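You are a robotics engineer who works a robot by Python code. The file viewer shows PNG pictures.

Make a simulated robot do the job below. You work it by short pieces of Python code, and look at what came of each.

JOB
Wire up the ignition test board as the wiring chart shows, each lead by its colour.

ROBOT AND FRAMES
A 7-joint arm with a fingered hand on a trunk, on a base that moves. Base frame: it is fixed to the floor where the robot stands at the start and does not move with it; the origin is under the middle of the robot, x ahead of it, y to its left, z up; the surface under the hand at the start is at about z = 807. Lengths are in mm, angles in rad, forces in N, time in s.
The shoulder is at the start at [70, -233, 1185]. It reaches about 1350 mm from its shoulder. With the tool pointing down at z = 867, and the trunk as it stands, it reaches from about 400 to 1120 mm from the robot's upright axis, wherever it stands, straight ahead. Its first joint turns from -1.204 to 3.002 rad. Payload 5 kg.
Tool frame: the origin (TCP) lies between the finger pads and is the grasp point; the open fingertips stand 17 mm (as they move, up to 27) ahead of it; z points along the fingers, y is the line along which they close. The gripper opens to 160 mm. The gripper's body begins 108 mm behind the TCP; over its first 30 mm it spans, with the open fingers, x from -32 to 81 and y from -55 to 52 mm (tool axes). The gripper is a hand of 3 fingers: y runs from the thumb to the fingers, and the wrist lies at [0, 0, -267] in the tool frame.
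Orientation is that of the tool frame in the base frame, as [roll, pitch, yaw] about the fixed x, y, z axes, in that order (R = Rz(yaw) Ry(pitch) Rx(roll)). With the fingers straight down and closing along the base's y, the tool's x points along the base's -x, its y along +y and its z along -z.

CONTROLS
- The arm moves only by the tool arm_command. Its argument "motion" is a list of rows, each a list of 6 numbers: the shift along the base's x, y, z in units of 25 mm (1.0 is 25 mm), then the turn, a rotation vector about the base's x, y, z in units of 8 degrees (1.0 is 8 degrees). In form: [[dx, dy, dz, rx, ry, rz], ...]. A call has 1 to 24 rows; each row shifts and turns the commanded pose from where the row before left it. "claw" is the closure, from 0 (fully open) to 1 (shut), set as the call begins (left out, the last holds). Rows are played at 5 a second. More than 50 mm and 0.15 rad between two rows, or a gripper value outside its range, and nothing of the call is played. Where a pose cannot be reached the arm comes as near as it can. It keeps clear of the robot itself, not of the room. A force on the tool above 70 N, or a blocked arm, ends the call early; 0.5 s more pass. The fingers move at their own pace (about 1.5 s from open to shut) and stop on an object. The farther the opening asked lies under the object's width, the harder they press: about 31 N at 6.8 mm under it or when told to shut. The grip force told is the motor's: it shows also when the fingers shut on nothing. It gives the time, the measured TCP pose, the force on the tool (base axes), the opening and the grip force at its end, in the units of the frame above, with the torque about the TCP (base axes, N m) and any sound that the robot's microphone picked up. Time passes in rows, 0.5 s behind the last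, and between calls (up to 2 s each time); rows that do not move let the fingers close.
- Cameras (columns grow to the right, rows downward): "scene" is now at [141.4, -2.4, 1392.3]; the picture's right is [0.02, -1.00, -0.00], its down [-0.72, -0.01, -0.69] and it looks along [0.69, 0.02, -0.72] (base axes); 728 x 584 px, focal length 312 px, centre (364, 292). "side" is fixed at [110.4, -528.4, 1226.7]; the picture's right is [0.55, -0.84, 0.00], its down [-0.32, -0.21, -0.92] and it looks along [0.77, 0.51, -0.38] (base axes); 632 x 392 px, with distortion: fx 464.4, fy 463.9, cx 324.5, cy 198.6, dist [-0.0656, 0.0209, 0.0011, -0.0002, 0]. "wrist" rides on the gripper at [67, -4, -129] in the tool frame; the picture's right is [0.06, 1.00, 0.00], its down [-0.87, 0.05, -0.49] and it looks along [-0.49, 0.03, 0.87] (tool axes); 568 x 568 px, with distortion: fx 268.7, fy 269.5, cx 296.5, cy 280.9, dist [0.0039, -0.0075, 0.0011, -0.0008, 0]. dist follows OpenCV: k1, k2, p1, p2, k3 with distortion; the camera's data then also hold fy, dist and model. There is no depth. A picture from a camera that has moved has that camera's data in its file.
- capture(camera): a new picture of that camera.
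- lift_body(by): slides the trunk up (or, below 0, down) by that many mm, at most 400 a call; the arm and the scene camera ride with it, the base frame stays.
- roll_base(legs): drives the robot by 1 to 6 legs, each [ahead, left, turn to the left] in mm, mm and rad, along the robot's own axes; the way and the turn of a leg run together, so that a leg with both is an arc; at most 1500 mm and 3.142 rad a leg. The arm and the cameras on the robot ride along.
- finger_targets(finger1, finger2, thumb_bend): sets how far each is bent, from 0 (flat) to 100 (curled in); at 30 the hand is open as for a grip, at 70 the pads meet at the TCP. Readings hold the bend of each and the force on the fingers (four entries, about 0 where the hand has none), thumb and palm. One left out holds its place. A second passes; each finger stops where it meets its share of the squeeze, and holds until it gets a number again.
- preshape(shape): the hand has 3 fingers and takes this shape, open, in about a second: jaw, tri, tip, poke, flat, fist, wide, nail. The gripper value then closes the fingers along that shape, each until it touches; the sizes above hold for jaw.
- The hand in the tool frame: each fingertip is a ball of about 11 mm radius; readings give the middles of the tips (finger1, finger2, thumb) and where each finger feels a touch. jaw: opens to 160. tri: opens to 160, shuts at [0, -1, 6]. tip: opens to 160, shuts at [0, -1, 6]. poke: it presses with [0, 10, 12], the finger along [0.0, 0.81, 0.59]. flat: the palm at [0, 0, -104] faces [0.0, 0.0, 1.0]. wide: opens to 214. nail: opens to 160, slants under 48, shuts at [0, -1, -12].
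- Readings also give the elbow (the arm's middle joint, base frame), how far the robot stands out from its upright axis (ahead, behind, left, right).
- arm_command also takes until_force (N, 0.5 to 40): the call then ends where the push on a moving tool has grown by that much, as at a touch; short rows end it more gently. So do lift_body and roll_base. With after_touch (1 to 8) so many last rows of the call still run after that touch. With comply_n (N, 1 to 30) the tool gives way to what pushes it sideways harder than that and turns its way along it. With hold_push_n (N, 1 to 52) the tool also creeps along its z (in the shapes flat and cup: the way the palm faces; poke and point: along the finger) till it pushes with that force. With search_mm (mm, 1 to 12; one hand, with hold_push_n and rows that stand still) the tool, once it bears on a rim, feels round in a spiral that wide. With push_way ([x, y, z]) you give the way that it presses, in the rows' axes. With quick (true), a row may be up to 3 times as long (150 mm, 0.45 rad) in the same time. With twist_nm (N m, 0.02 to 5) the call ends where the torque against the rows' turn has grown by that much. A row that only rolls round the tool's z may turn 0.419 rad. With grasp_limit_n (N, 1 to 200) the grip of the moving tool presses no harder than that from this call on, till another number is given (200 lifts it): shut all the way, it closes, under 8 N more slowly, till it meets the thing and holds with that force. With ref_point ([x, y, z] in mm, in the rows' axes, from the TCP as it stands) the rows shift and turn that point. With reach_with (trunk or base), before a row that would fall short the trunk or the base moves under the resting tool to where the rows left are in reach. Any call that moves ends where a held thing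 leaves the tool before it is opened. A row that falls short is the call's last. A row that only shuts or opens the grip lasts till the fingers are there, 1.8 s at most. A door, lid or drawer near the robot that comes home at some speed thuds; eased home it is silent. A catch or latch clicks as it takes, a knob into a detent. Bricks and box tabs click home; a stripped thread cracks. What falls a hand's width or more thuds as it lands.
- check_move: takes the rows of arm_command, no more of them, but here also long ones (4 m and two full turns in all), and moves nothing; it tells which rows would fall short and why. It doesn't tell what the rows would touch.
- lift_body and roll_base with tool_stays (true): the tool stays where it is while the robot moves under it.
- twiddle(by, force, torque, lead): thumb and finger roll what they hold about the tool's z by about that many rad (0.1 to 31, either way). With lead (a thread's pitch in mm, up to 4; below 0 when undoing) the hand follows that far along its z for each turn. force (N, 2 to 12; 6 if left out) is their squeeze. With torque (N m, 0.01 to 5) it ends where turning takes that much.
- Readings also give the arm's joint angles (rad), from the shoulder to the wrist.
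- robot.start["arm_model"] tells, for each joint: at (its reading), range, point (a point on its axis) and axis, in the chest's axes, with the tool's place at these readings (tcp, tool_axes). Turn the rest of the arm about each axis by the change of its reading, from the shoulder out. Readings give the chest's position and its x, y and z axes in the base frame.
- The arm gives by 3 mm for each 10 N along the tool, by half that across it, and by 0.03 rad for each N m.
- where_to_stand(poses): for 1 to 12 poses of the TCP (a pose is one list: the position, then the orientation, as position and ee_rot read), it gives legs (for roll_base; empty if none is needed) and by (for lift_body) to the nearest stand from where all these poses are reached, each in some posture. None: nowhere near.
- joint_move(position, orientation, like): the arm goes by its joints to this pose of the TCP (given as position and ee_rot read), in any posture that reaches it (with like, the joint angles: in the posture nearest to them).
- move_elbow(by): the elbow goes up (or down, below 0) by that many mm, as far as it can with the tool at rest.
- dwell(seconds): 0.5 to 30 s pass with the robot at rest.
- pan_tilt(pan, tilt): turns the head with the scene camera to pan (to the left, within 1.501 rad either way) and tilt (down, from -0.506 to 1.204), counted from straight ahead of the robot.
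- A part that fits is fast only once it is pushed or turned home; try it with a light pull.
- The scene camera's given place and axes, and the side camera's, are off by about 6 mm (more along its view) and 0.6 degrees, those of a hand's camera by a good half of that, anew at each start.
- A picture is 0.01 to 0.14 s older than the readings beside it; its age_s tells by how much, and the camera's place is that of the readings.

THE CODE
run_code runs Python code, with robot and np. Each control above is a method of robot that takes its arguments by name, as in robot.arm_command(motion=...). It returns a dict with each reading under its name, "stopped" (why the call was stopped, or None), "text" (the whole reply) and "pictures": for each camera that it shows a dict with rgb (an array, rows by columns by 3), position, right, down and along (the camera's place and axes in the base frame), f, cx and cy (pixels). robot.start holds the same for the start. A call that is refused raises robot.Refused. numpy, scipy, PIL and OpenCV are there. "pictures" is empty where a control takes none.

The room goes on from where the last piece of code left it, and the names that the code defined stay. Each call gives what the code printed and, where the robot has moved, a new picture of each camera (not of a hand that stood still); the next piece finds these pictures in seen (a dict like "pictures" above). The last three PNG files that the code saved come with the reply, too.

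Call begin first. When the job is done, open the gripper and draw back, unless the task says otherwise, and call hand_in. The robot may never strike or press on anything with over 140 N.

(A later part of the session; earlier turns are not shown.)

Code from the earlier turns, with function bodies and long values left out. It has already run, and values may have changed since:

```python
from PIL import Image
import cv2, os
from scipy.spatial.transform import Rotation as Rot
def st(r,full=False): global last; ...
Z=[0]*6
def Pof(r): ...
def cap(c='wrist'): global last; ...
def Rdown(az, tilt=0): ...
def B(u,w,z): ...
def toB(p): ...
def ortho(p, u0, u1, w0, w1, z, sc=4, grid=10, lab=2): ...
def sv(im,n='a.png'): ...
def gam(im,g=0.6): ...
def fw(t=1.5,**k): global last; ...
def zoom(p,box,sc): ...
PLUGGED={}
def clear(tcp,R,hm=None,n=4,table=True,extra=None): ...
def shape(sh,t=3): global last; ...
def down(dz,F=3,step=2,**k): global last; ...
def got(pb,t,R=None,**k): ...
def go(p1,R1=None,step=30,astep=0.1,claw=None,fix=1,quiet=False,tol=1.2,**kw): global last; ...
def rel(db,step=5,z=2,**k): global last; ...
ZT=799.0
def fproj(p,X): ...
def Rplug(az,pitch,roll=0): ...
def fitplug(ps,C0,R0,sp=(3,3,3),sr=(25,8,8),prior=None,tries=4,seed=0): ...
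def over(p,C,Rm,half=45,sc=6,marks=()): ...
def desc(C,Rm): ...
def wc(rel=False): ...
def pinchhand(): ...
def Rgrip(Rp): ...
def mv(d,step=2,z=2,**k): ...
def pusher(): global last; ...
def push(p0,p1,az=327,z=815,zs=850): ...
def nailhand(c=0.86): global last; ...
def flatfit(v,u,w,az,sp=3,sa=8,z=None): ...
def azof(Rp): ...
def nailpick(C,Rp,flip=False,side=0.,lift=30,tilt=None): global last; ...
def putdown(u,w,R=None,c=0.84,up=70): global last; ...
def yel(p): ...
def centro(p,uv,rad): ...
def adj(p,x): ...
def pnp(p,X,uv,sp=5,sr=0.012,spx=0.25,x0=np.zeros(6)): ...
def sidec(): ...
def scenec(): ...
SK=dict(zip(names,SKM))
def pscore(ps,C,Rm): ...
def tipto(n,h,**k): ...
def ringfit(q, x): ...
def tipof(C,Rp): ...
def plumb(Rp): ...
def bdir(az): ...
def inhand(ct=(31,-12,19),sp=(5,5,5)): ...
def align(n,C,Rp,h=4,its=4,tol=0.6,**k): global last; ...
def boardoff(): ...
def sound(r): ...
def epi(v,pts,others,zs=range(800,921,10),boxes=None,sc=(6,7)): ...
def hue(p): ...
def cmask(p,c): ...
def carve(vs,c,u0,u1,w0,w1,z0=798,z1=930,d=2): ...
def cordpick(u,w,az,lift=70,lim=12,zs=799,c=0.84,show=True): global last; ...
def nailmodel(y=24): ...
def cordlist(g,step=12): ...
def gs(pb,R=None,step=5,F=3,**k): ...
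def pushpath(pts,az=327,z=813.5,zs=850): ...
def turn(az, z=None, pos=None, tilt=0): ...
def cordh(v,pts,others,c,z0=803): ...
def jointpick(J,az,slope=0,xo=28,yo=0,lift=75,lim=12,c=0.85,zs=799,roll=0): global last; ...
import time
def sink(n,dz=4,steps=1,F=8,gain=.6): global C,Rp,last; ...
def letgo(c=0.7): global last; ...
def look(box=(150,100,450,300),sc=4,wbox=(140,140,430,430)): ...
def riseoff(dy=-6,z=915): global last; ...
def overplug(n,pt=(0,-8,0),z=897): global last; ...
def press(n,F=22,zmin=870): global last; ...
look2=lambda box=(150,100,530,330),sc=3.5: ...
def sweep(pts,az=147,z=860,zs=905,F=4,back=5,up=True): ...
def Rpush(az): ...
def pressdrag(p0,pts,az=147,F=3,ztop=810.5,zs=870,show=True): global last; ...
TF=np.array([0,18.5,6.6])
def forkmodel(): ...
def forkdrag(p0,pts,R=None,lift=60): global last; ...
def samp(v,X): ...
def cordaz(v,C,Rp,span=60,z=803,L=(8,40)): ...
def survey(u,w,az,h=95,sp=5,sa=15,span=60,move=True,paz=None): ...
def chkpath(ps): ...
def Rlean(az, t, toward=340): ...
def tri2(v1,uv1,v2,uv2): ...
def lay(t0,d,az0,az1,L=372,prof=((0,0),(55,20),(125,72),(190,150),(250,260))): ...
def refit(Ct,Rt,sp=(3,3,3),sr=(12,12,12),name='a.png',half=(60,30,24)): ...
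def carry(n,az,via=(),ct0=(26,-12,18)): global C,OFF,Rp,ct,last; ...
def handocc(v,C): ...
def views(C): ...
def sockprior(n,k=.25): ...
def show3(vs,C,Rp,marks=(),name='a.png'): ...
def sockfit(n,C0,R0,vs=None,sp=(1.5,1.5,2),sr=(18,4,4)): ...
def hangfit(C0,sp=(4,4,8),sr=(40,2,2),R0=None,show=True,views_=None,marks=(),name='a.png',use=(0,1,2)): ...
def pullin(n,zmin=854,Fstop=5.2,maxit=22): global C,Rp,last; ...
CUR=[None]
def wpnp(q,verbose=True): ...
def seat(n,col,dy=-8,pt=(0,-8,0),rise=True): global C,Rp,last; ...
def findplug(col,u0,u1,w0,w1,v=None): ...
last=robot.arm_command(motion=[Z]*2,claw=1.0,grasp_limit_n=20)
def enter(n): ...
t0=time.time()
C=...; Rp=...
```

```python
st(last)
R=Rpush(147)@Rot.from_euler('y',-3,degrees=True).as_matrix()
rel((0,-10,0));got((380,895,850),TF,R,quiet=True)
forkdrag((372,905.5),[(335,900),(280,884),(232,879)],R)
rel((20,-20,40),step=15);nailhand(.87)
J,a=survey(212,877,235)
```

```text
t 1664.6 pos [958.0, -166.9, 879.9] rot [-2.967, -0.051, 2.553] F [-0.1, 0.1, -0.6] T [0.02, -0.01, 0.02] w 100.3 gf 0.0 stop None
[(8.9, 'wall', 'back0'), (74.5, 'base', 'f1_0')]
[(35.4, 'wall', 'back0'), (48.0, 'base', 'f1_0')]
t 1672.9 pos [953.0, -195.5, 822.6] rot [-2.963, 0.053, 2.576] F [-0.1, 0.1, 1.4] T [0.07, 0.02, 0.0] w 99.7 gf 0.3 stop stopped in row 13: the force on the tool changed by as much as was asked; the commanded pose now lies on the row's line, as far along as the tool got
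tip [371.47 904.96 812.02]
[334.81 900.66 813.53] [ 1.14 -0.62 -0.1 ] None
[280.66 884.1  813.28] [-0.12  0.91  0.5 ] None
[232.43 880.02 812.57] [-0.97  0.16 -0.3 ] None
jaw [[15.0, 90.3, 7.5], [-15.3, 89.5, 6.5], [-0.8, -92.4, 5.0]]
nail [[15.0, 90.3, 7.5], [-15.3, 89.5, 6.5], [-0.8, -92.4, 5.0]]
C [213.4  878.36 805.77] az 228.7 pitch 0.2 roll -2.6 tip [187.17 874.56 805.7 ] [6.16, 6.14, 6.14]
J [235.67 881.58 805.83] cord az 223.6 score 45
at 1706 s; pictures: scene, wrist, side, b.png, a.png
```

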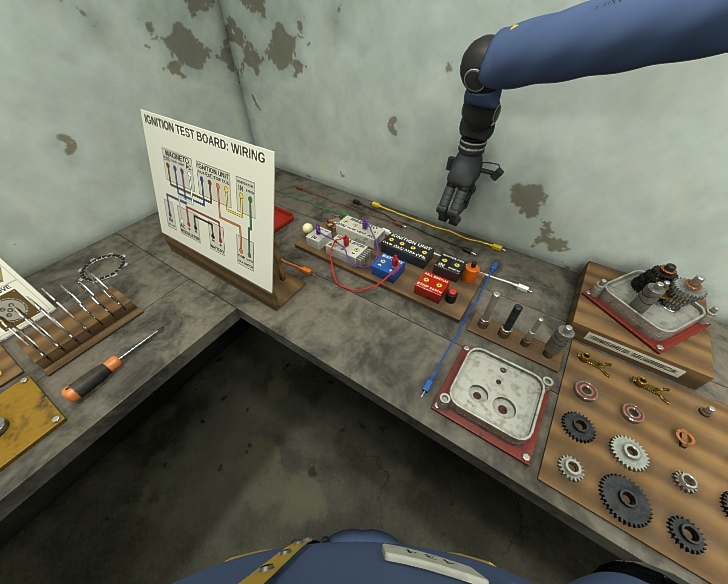

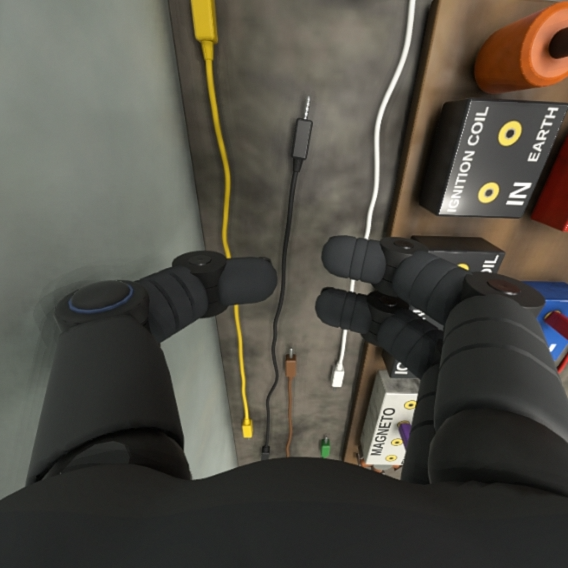

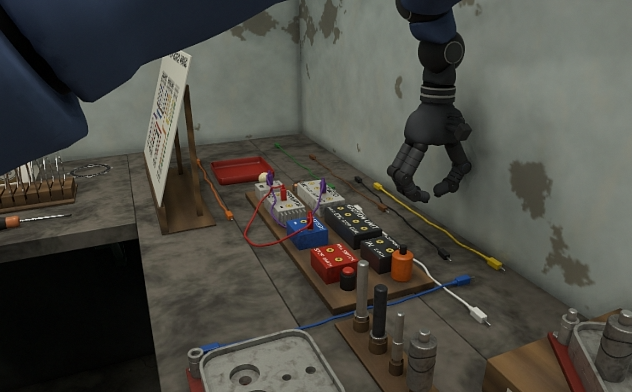

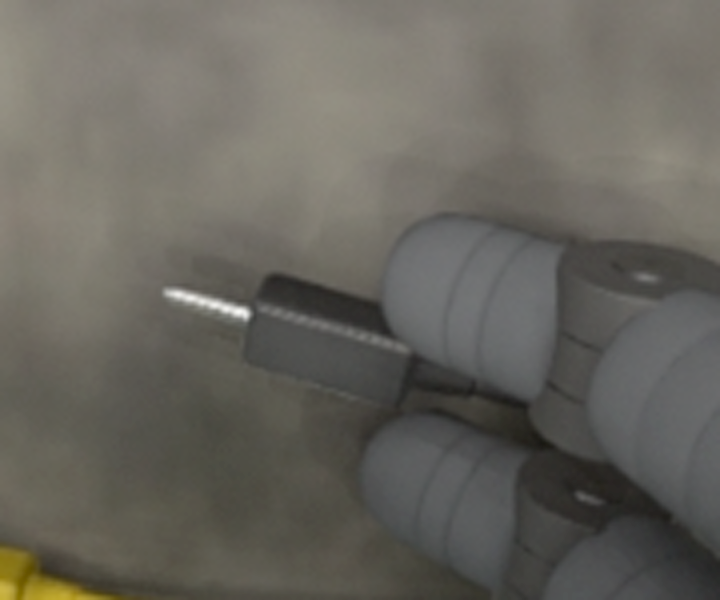

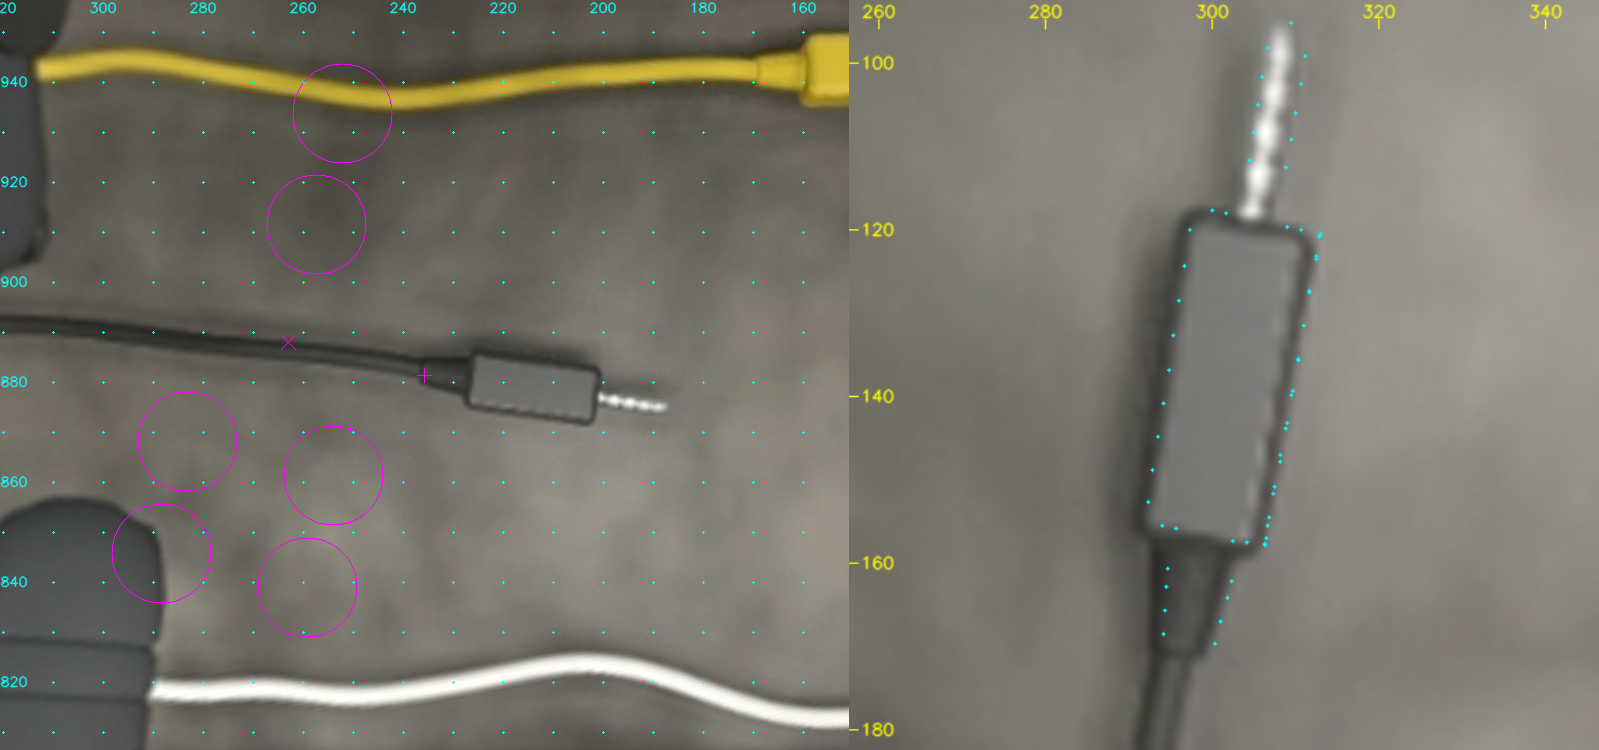

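```python
def jointgrab(J,az,xo=28,yo=0,lim=12,c=.86,zs=799,slope=0,roll=0):
    global last,IMS
    R=Rdown(az,slope)@Rot.from_euler('x',roll,degrees=True).as_matrix();pt=np.array([xo,yo,-5.]);J=np.array([J[0],J[1],zs+5.])
    print(clear(B(*J)-R@pt+[0,0,2],R,nailmodel(11+80*(1-c)),table=False,n=3))
    go(B(*J)-R@pt+[0,0,45],R,quiet=True,claw=c);go(B(*J)-R@pt+[0,0,13],R,quiet=True,tol=.9,fix=2,until_force=4)
    q=wc(True);im=gam(zoom(q,(222,150,372,320),3),.7)
    u,v=fproj(q,B(*J));cv2.drawMarker(im,(int((u+.5-222)*3),int((v+.5-150)*3)),(255,0,255),0,11)
    down(24,3,1);z=Pof(last)[2]
    last=robot.arm_command(motion=[Z]*8,claw=1.0,grasp_limit_n=lim,hold_push_n=3);print(last['finger forces'],last['fingertips'])
    IMS=[im,gam(zoom(cap(),(222,150,372,320),3),.7)];sv(np.hstack(IMS),'b.png');return z
def loosen(az,t=50,back=15,jt=(27,-13,-4),zj=ZT+7.5):
    global last
    jt=np.array(jt,float);R0=Rdown(az);Jw=Pof(last)+R0@jt;Jw[2]=zj;ps=[]
    for k in range(1,6):
        R=Rdown(az,t*k/5);ps.append((toB(Jw-R0[:,0]*back*k/5-R@jt),R))
    print(clear(B(*ps[-1][0]),ps[-1][1],nailmodel(7),n=3))
    if not chkpath(ps): return False
    rel((0,0,4),step=2)
    for pb,R in ps:
        if not gs(pb,R,step=3,F=4):break
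    last=robot.dwell(seconds=.5);st(last);IMS.append(gam(zoom(cap(),(222,150,372,320),3),.7))
    gs(toB(Pof(last))+[0,0,45],step=4);gs(toB(Pof(last))+[0,0,10],R0,step=4);last=robot.dwell(seconds=1)
    IMS.append(gam(zoom(cap(),(222,150,372,320),3),.7));sv(np.hstack(IMS[-4:]),'b.png');return True
z=jointgrab((235.7,881.3),229.5,yo=-5,c=.87)
if z<800.5: loosen(229.5)
```

```text
[(4.2, 'wall', 'th1'), (15.8, 'base', 'f1_1'), (18.9, 'coilb', 'f1_1')]
t 1715.2 pos [882.7, -257.1, 798.7] rot [-3.14, 0.001, -2.283] F [-0.5, -0.2, 1.0] T [0.0, 0.0, -0.03] w 20.4 gf 0.1 stop stopped in row 15: the force on the tool changed by as much as was asked; the commanded pose now lies on the row's line, as far along as the tool got
[0.6, 0.0, 0.0, 0.0, 1.9, 0.0] [[14.7, 5.3, -12.3], [-14.8, 4.7, -11.9], [-0.6, -9.7, -13.1]]
[(10.5, 'table', 'f1_0'), (11.5, 'wall', 'th1'), (21.0, 'base', 'f1_1')]
[1, 2, 3, 4, 5] every row is in reach

t 1727.4 pos [888.3, -249.8, 823.5] rot [-3.138, 0.874, -2.272] F [0.3, -0.6, -0.6] T [0.01, 0.0, 0.01] w 0.0 gf 11.6 stop None
at 1736 s; pictures: scene, wrist, side, b.png
```

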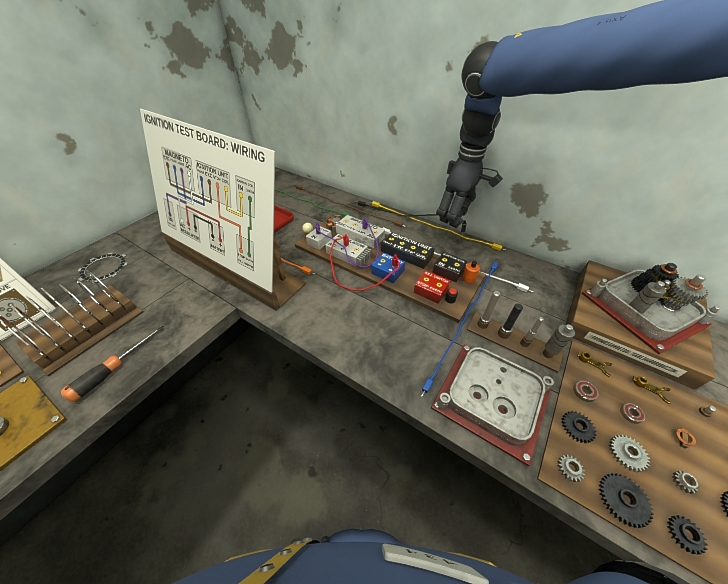

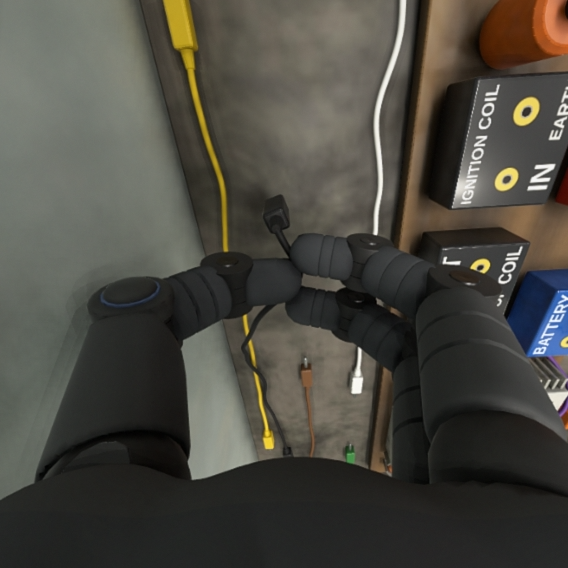

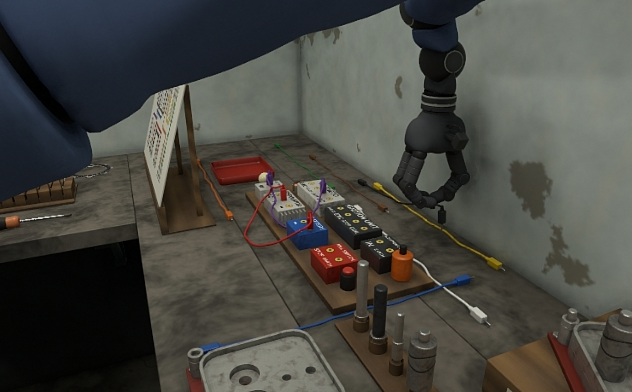

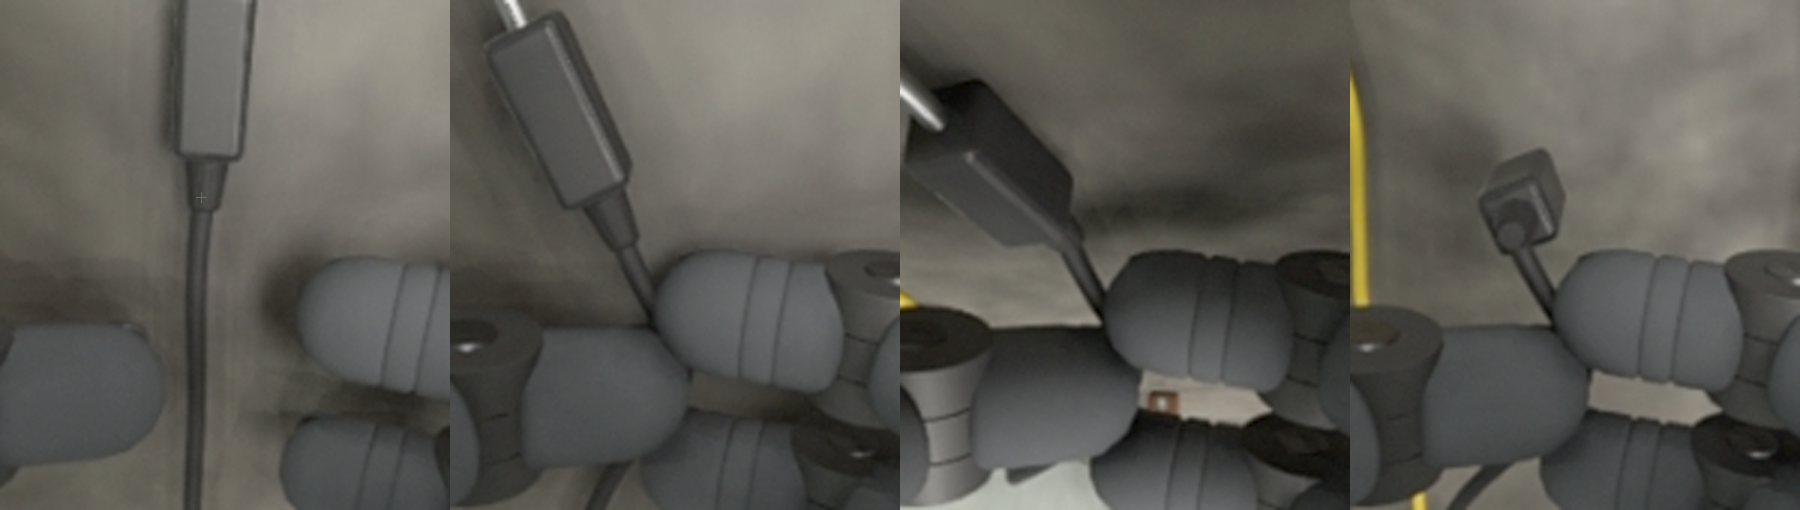

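```python
def ferry(t0=(165,460),d=(.96,.28),az0=340,az1=350,up=None):
    global last
    up=up or [((320,850,1080),Rdown(237,7)),((380,840,1200),Rdown(237,15)),((320,830,1290),Rdown(237,18))]
    ps=up+[((275,700,1290),Rlean(265,12,20)),((240,560,1280),Rlean(300,5,20)),((t0[0]+20,t0[1]+10,1235),Rdown(335)),((t0[0],t0[1],1195),Rdown(az0))]
    if not chkpath(ps): return False
    last=robot.arm_command(motion=[Z]*2,claw=1.0,grasp_limit_n=20)
    for k,(pb,R) in enumerate(ps):
        if not gs(pb,R,step=5,F=3): return False
        if k==len(up)-1: last=robot.dwell(seconds=1.5);im0=zoom(cap('side'),(250,0,530,290),2)
    last=robot.dwell(seconds=2);im1=zoom(cap('side'),(100,60,380,350),2);sv(np.hstack([im0,im1]),'b.png')
    lay(t0,d,az0,az1);last=robot.dwell(seconds=.5);return True
ferry()
sv(ortho(scenec(),100,560,360,700,803,2.4),'a.png')
```

```text
[2, 4, 5, 7, 9, 11, 12] every row is in reach
at 1812 s; pictures: scene, wrist, side, b.png, a.png
```

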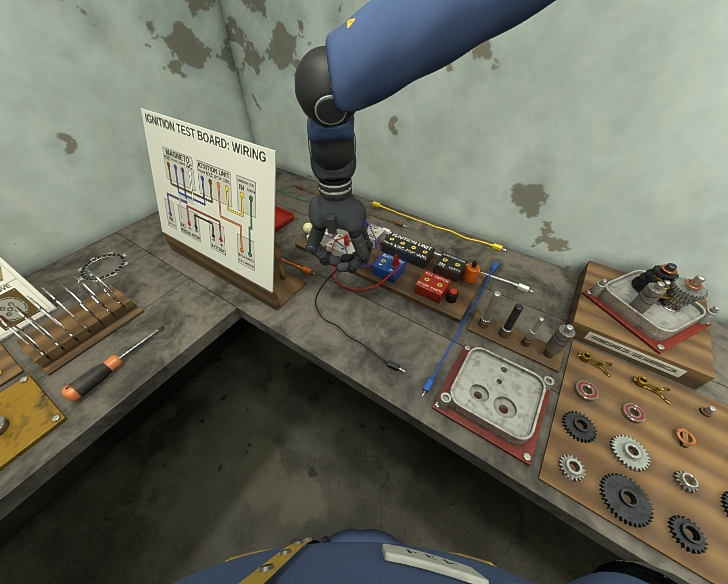

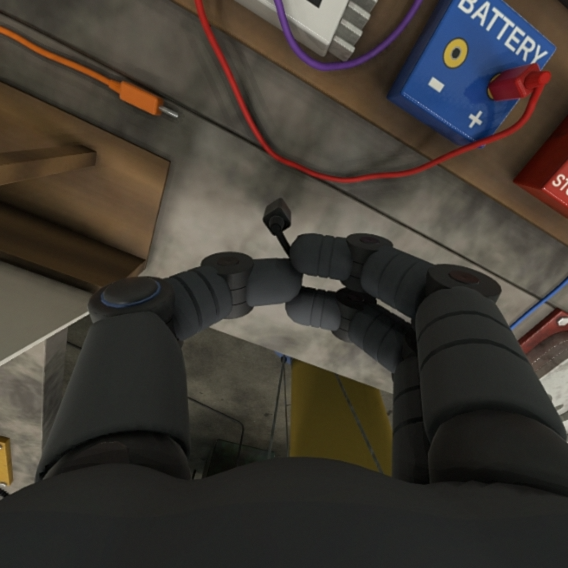

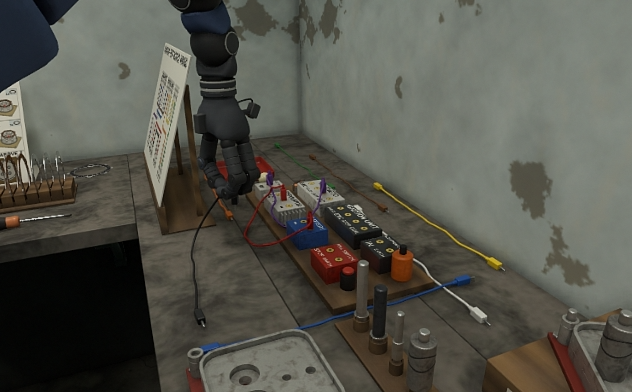

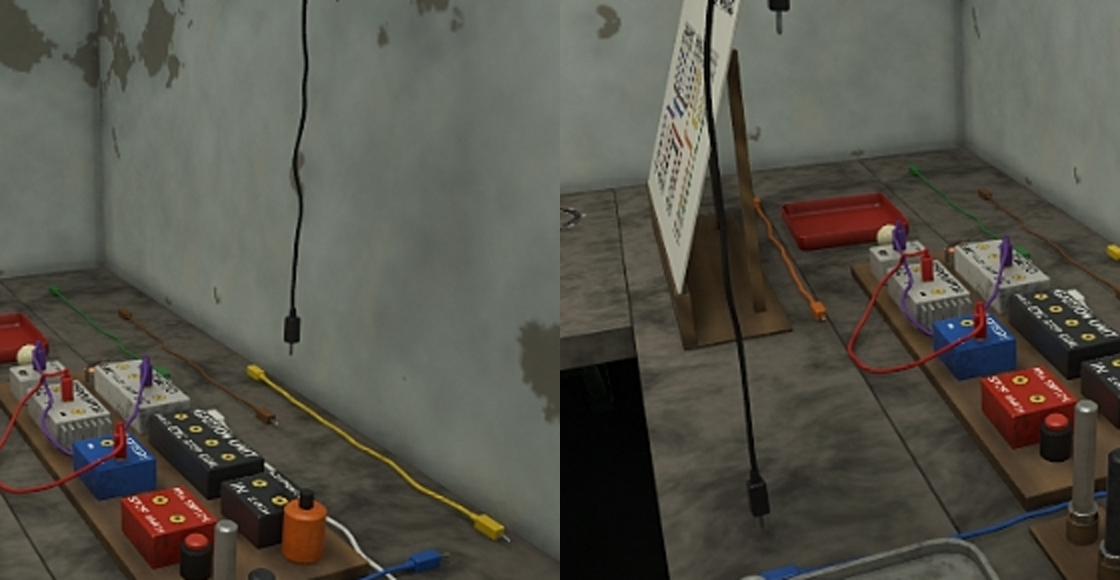

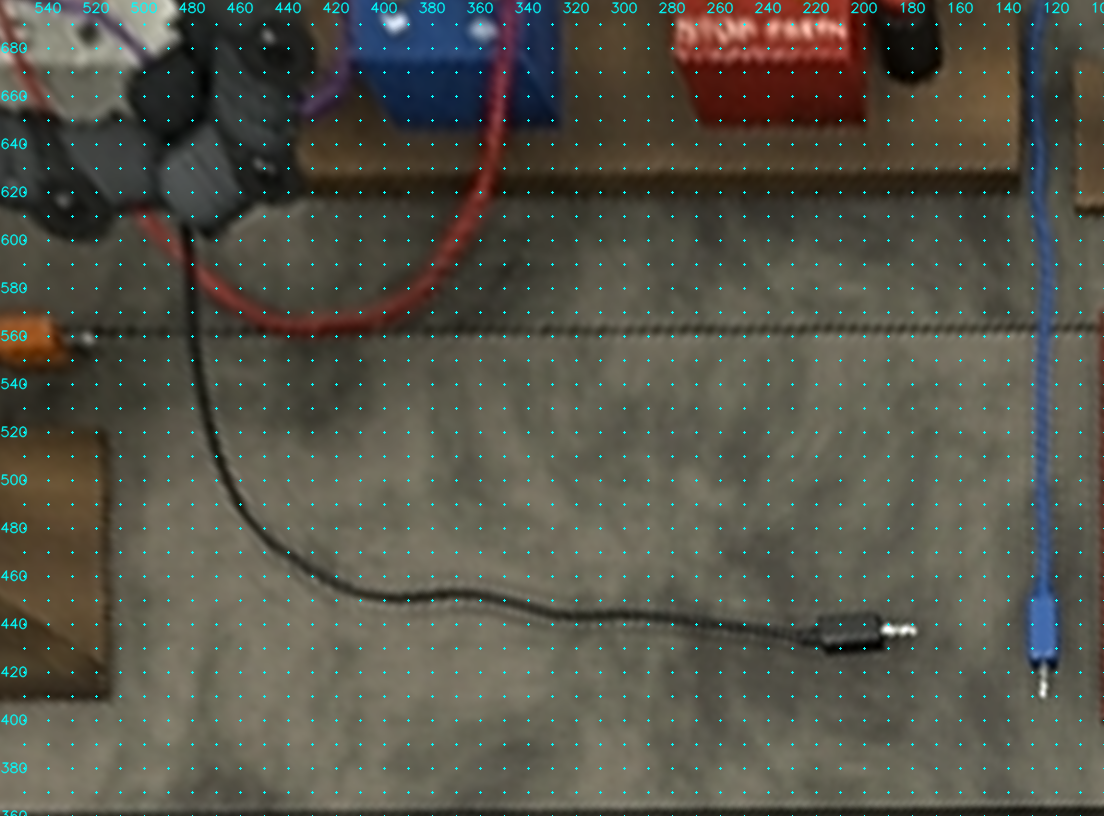

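```python
CUR[0]='r-'
if carry('r-',358,via=[((415,570,950),355)],ct0=(25,-13,18)):
    C,Rp=align('r-',C,Rp,h=5)
look2((200,140,420,290),5)
```

```text
C [425.23 547.67 894.82] axis [ 0.02 -0.03 -1.  ] [3.64, 3.62] tool [ 24.8 -12.3  14.3]
in tool [ 24.81 -12.29  14.33]
[(8.8, 'reg', 'f1_0'), (12.4, 'batt', 'f2_0'), (14.6, 'plug_r+', 'th1')] [(12.5, 'reg', 'th0'), (13.8, 'batt', 'f2_0')]
C [454.41 666.05 890.89] axis [-0.   -0.01 -1.  ] [4.61, 4.61] tool [ 24.4 -11.1  14.1]
in tool [ 24.44 -11.13  14.06]
C [453.98 662.44 879.86] axis [-0.01 -0.01 -1.  ] [3.95, 3.95] tool [ 25.9 -12.3  13.6]
  err [-0.09 -1.79  6.05]
C [454.07 663.69 879.05] axis [-0.01 -0.04 -1.  ] [4.08, 4.05] tool [ 24.3 -12.5  14.6]
  err [ 0.   -0.54  5.24]
at 1833 s; pictures: scene, wrist, side, a.png, b.png
```

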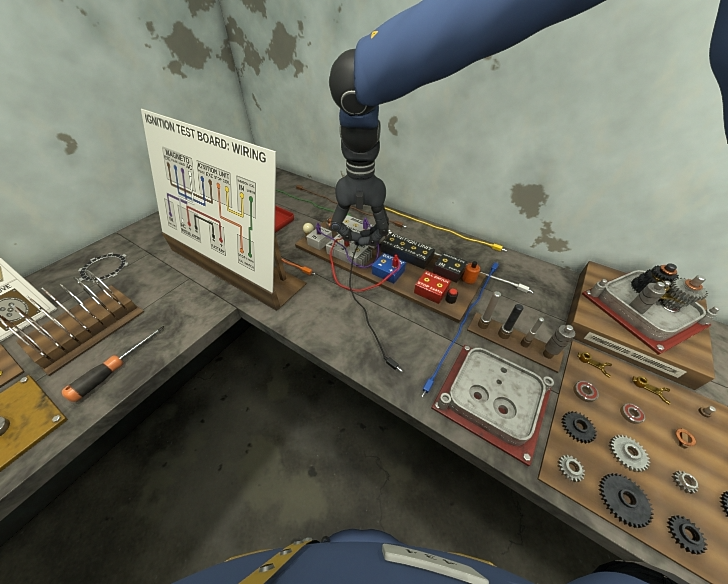

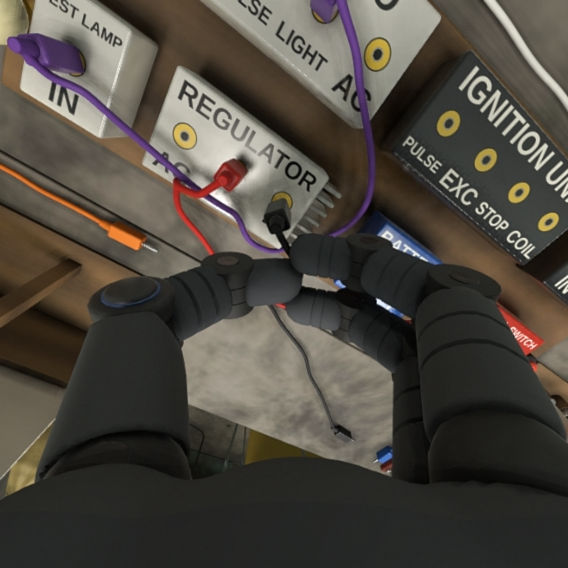

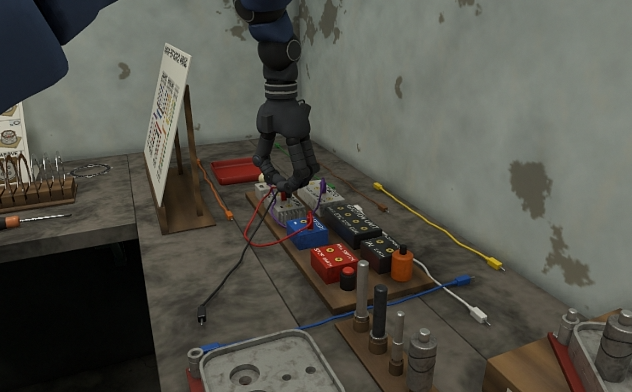

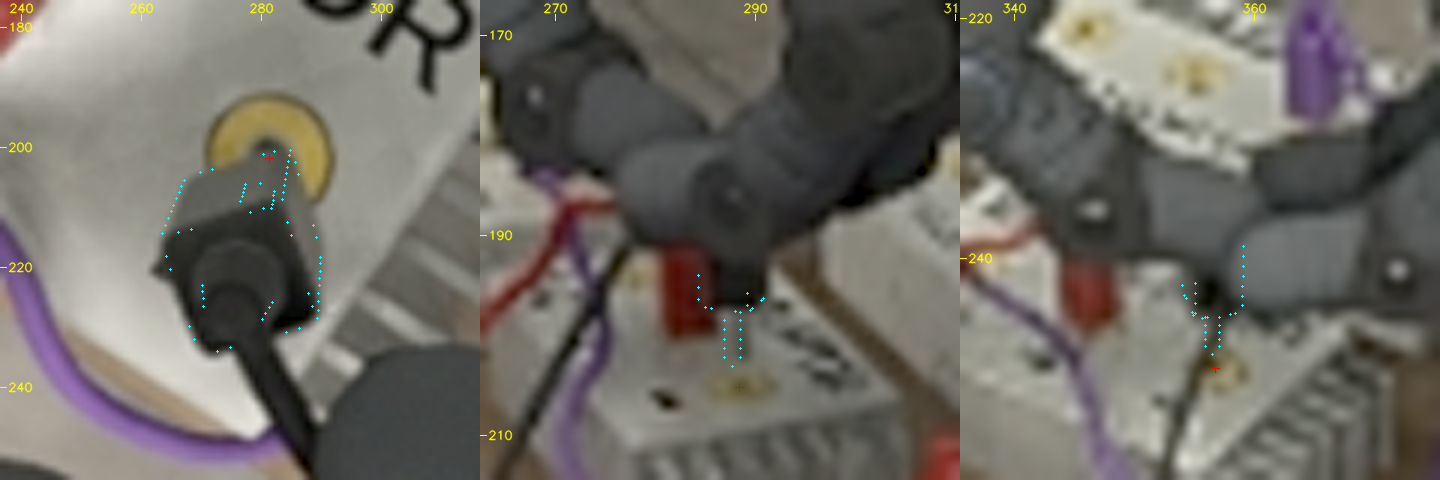

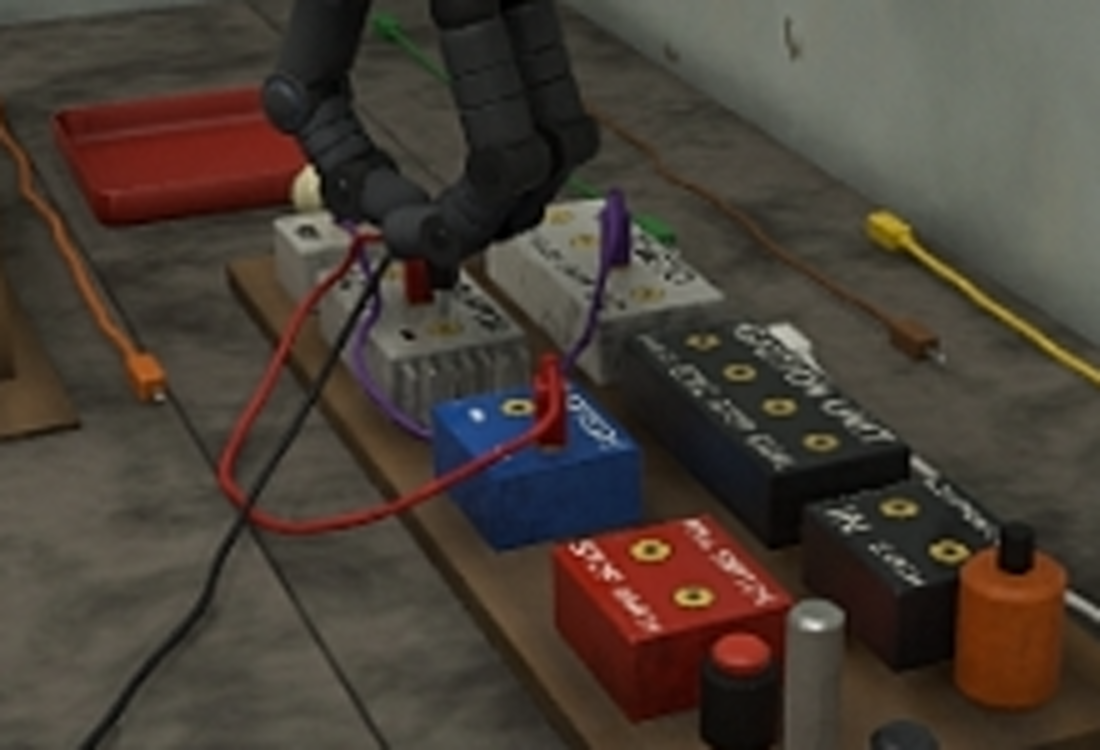

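```python
def plugin(n,c=.7):
    if not enter(n): return False
    dep,f=pullin(n)
    if dep>5 and f>3.5:
        letgo(c);sv(gam(zoom(cap(),(170,160,420,400),3),.7),'b.png');return True
    return False
print(plugin('r-'))
```

```text
TCP [432.31 649.7  889.3 ] F [-0.01  0.72 -0.8 ] None
C [454.91 665.02 875.86] axis [-0.01 -0.   -1.  ] [3.87, 3.87] tool [ 24.7 -11.6  13.4]
   top err [1.08 0.88] tip err [0.57 0.69 2.05]
TCP [431.07 649.08 885.8 ] F [ 0.29 -0.66  1.  ] None
C [453.85 664.32 871.81] axis [ 0.01 -0.   -1.  ] [3.87, 3.85] tool [ 24.7 -11.8  14. ]
   top err [-0.54  0.2 ] tip err [ 0.17 -0.05 -2.  ]
TCP [431.25 647.53 882.  ] F [ 0.42 -0.27  0.9 ] None
C [453.87 664.34 872.15] axis [ 0. -0. -1.] [3.48, 3.45] tool [ 26.  -10.9   9.9]
   top err [-0.31  0.12] tip err [-0.07  0.09 -1.66]
entered True
z 876.8 F [ 0.2 -0.3  0.8] top [-1.4 -0.9] tip [-0.   0.  -2.5] 3.45 
z 874.8 F [-0.2  0.1  1. ] top [-0.9 -0. ] tip [ 0.  -0.2 -2.9] 3.59 
z 871.1 F [-0.1 -0.1  1.4] top [-2.  -1.3] tip [ 0.1  0.3 -2.2] 3.41 
z 868.5 F [-0.1  0.1  2.7] top [0.6 0. ] tip [ 0.1 -0.1 -4.4] 3.54 
z 867.6 F [-0.4  0.3  3.4] top [-1.2  0.1] tip [ 0.2 -0.  -5.1] 3.4 
z 863.3 F [-0.5  0.3  2.5] top [-1.7 -0.9] tip [ 0.1 -0.  -8.2] 3.67 
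z 861.5 F [-0.4  0.   4.9] top [0.4 0.8] tip [ 0.2 -0.2 -8.6] 3.23 
z 861.2 F [-0.9 -0.1  6.6] top [0.3 0.6] tip [ 0.2 -0.1 -8.2] 3.26 
t 1848.4 pos [785.8, 11.5, 862.9] rot [-3.14, -0.003, -0.04] F [0.8, -0.1, 1.5] T [0.01, -0.01, 0.01] w 0.0 gf 8.9 stop None
t 1850.4 pos [785.8, 11.5, 862.6] rot [-3.14, -0.003, -0.04] F [-0.4, -0.3, 0.5] T [-0.01, -0.03, -0.04] w 48.2 gf 0.0 stop None
[[15.2, 33.4, -11.1], [-15.1, 35.1, -12.4], [0.3, -36.4, -12.9]] [0.0, 0.0, 0.0, 0.1, 0.1, 0.0]
True
at 1850 s; pictures: scene, wrist, side, a.png, b.png
```

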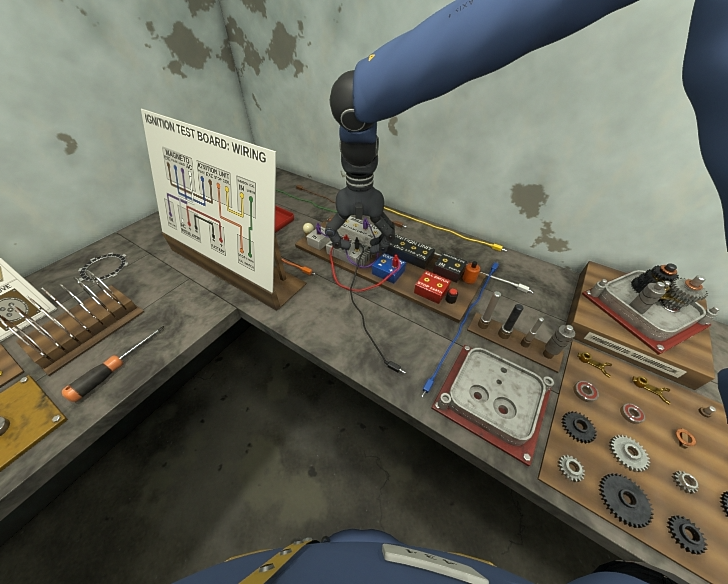

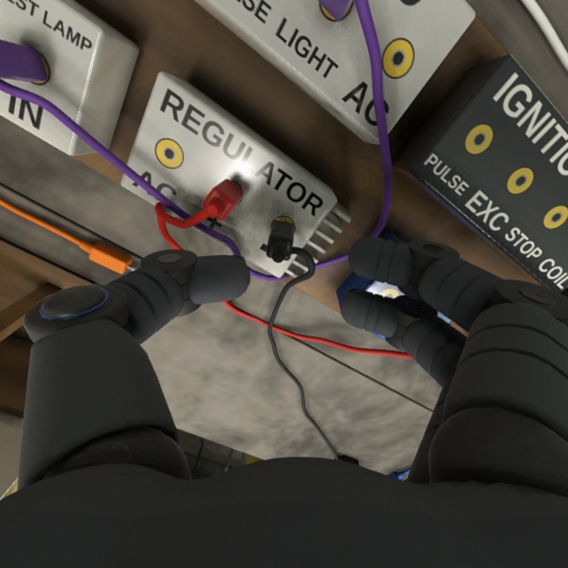

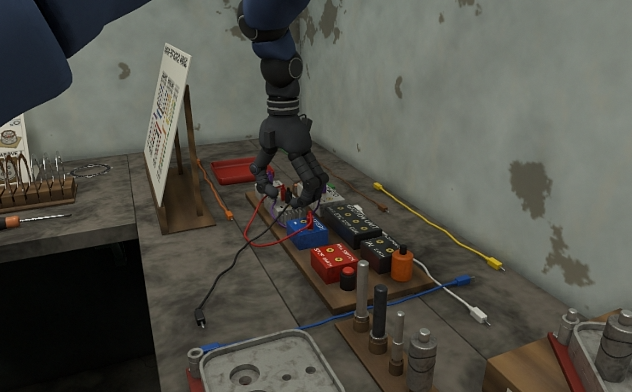

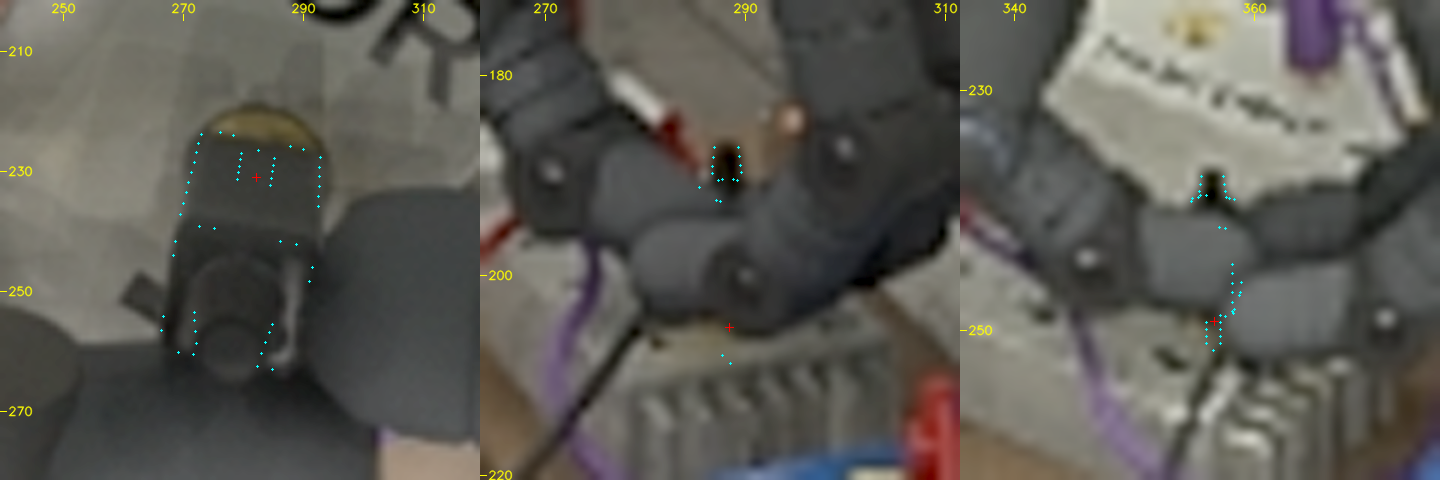

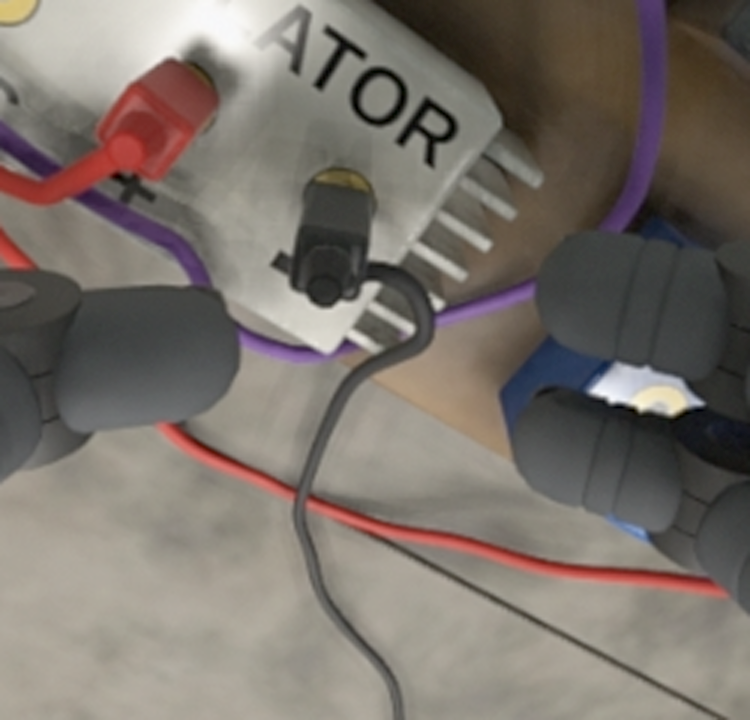

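```python
seat('r-','black',dy=0)
if 'r-' in PLUGGED:
    rel((0,-20,40),step=15);last=robot.arm_command(motion=[Z]*3,claw=.86)
    turn(270,pos=(350,530,950));findplug('black',120,520,370,690)
    a_=np.array(Image.open('a.png')) if 'Image' in globals() else None
    if a_ is not None: sv(a_,'c.png')
    J,a=survey(212,440,230,sp=8,sa=20)
```

```text
t 1854.1 pos [785.5, 11.7, 914.0] rot [-3.14, -0.001, -0.04] F [0.1, 0.6, 0.3] T [-0.01, 0.03, -0.01] w 48.2 gf 0.1 stop None
before [454.25 664.01 865.91] [ 0.01  0.   -1.  ] [5.16, 5.16]
off [0.11 2.13 0.  ]
err [ 0.49 -0.59  0.  ]
  z 889.2 [-0.35 -0.73  0.2 ]  
  z 887.6 [-0.26  0.52  0.9 ]  
  z 883.7 [-0.16 -0.25  0.4 ]  
  z 882.8 [0.27 0.78 1.7 ]  
  z 882.4 [0.02 0.58 5.2 ]  
  z 879.9 [-0.16 -0.61  9.4 ]  
  z 879.0 [-0.46 -0.89  7.6 ]  
  z 875.7 [-0.22  0.03 10.1 ]  
  z 877.2 [ 0.39  0.23 13.2 ]  
  z 873.9 [-0.4  -1.53 18.3 ]  
  z 875.0 [ 1.99 -1.53 24.3 ]  
after [453.9  664.08 859.64] [ 0.02  0.01 -1.  ] [5.69, 5.69]
{'mL': 'purple', 'lIN': 'purple', 'r+': 'red', 'b+': 'red', 'r-': 'black'}
C [201.78 431.66 805.68] az 244.0 pitch -1.5 roll -1.4 tip [175.49 434.91 806.39] [6.5, 6.5, 6.5]
J [224.1  428.9  805.09] cord az 202.3 score 42
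at 1890 s; pictures: scene, wrist, side, b.png, c.png, a.png
```

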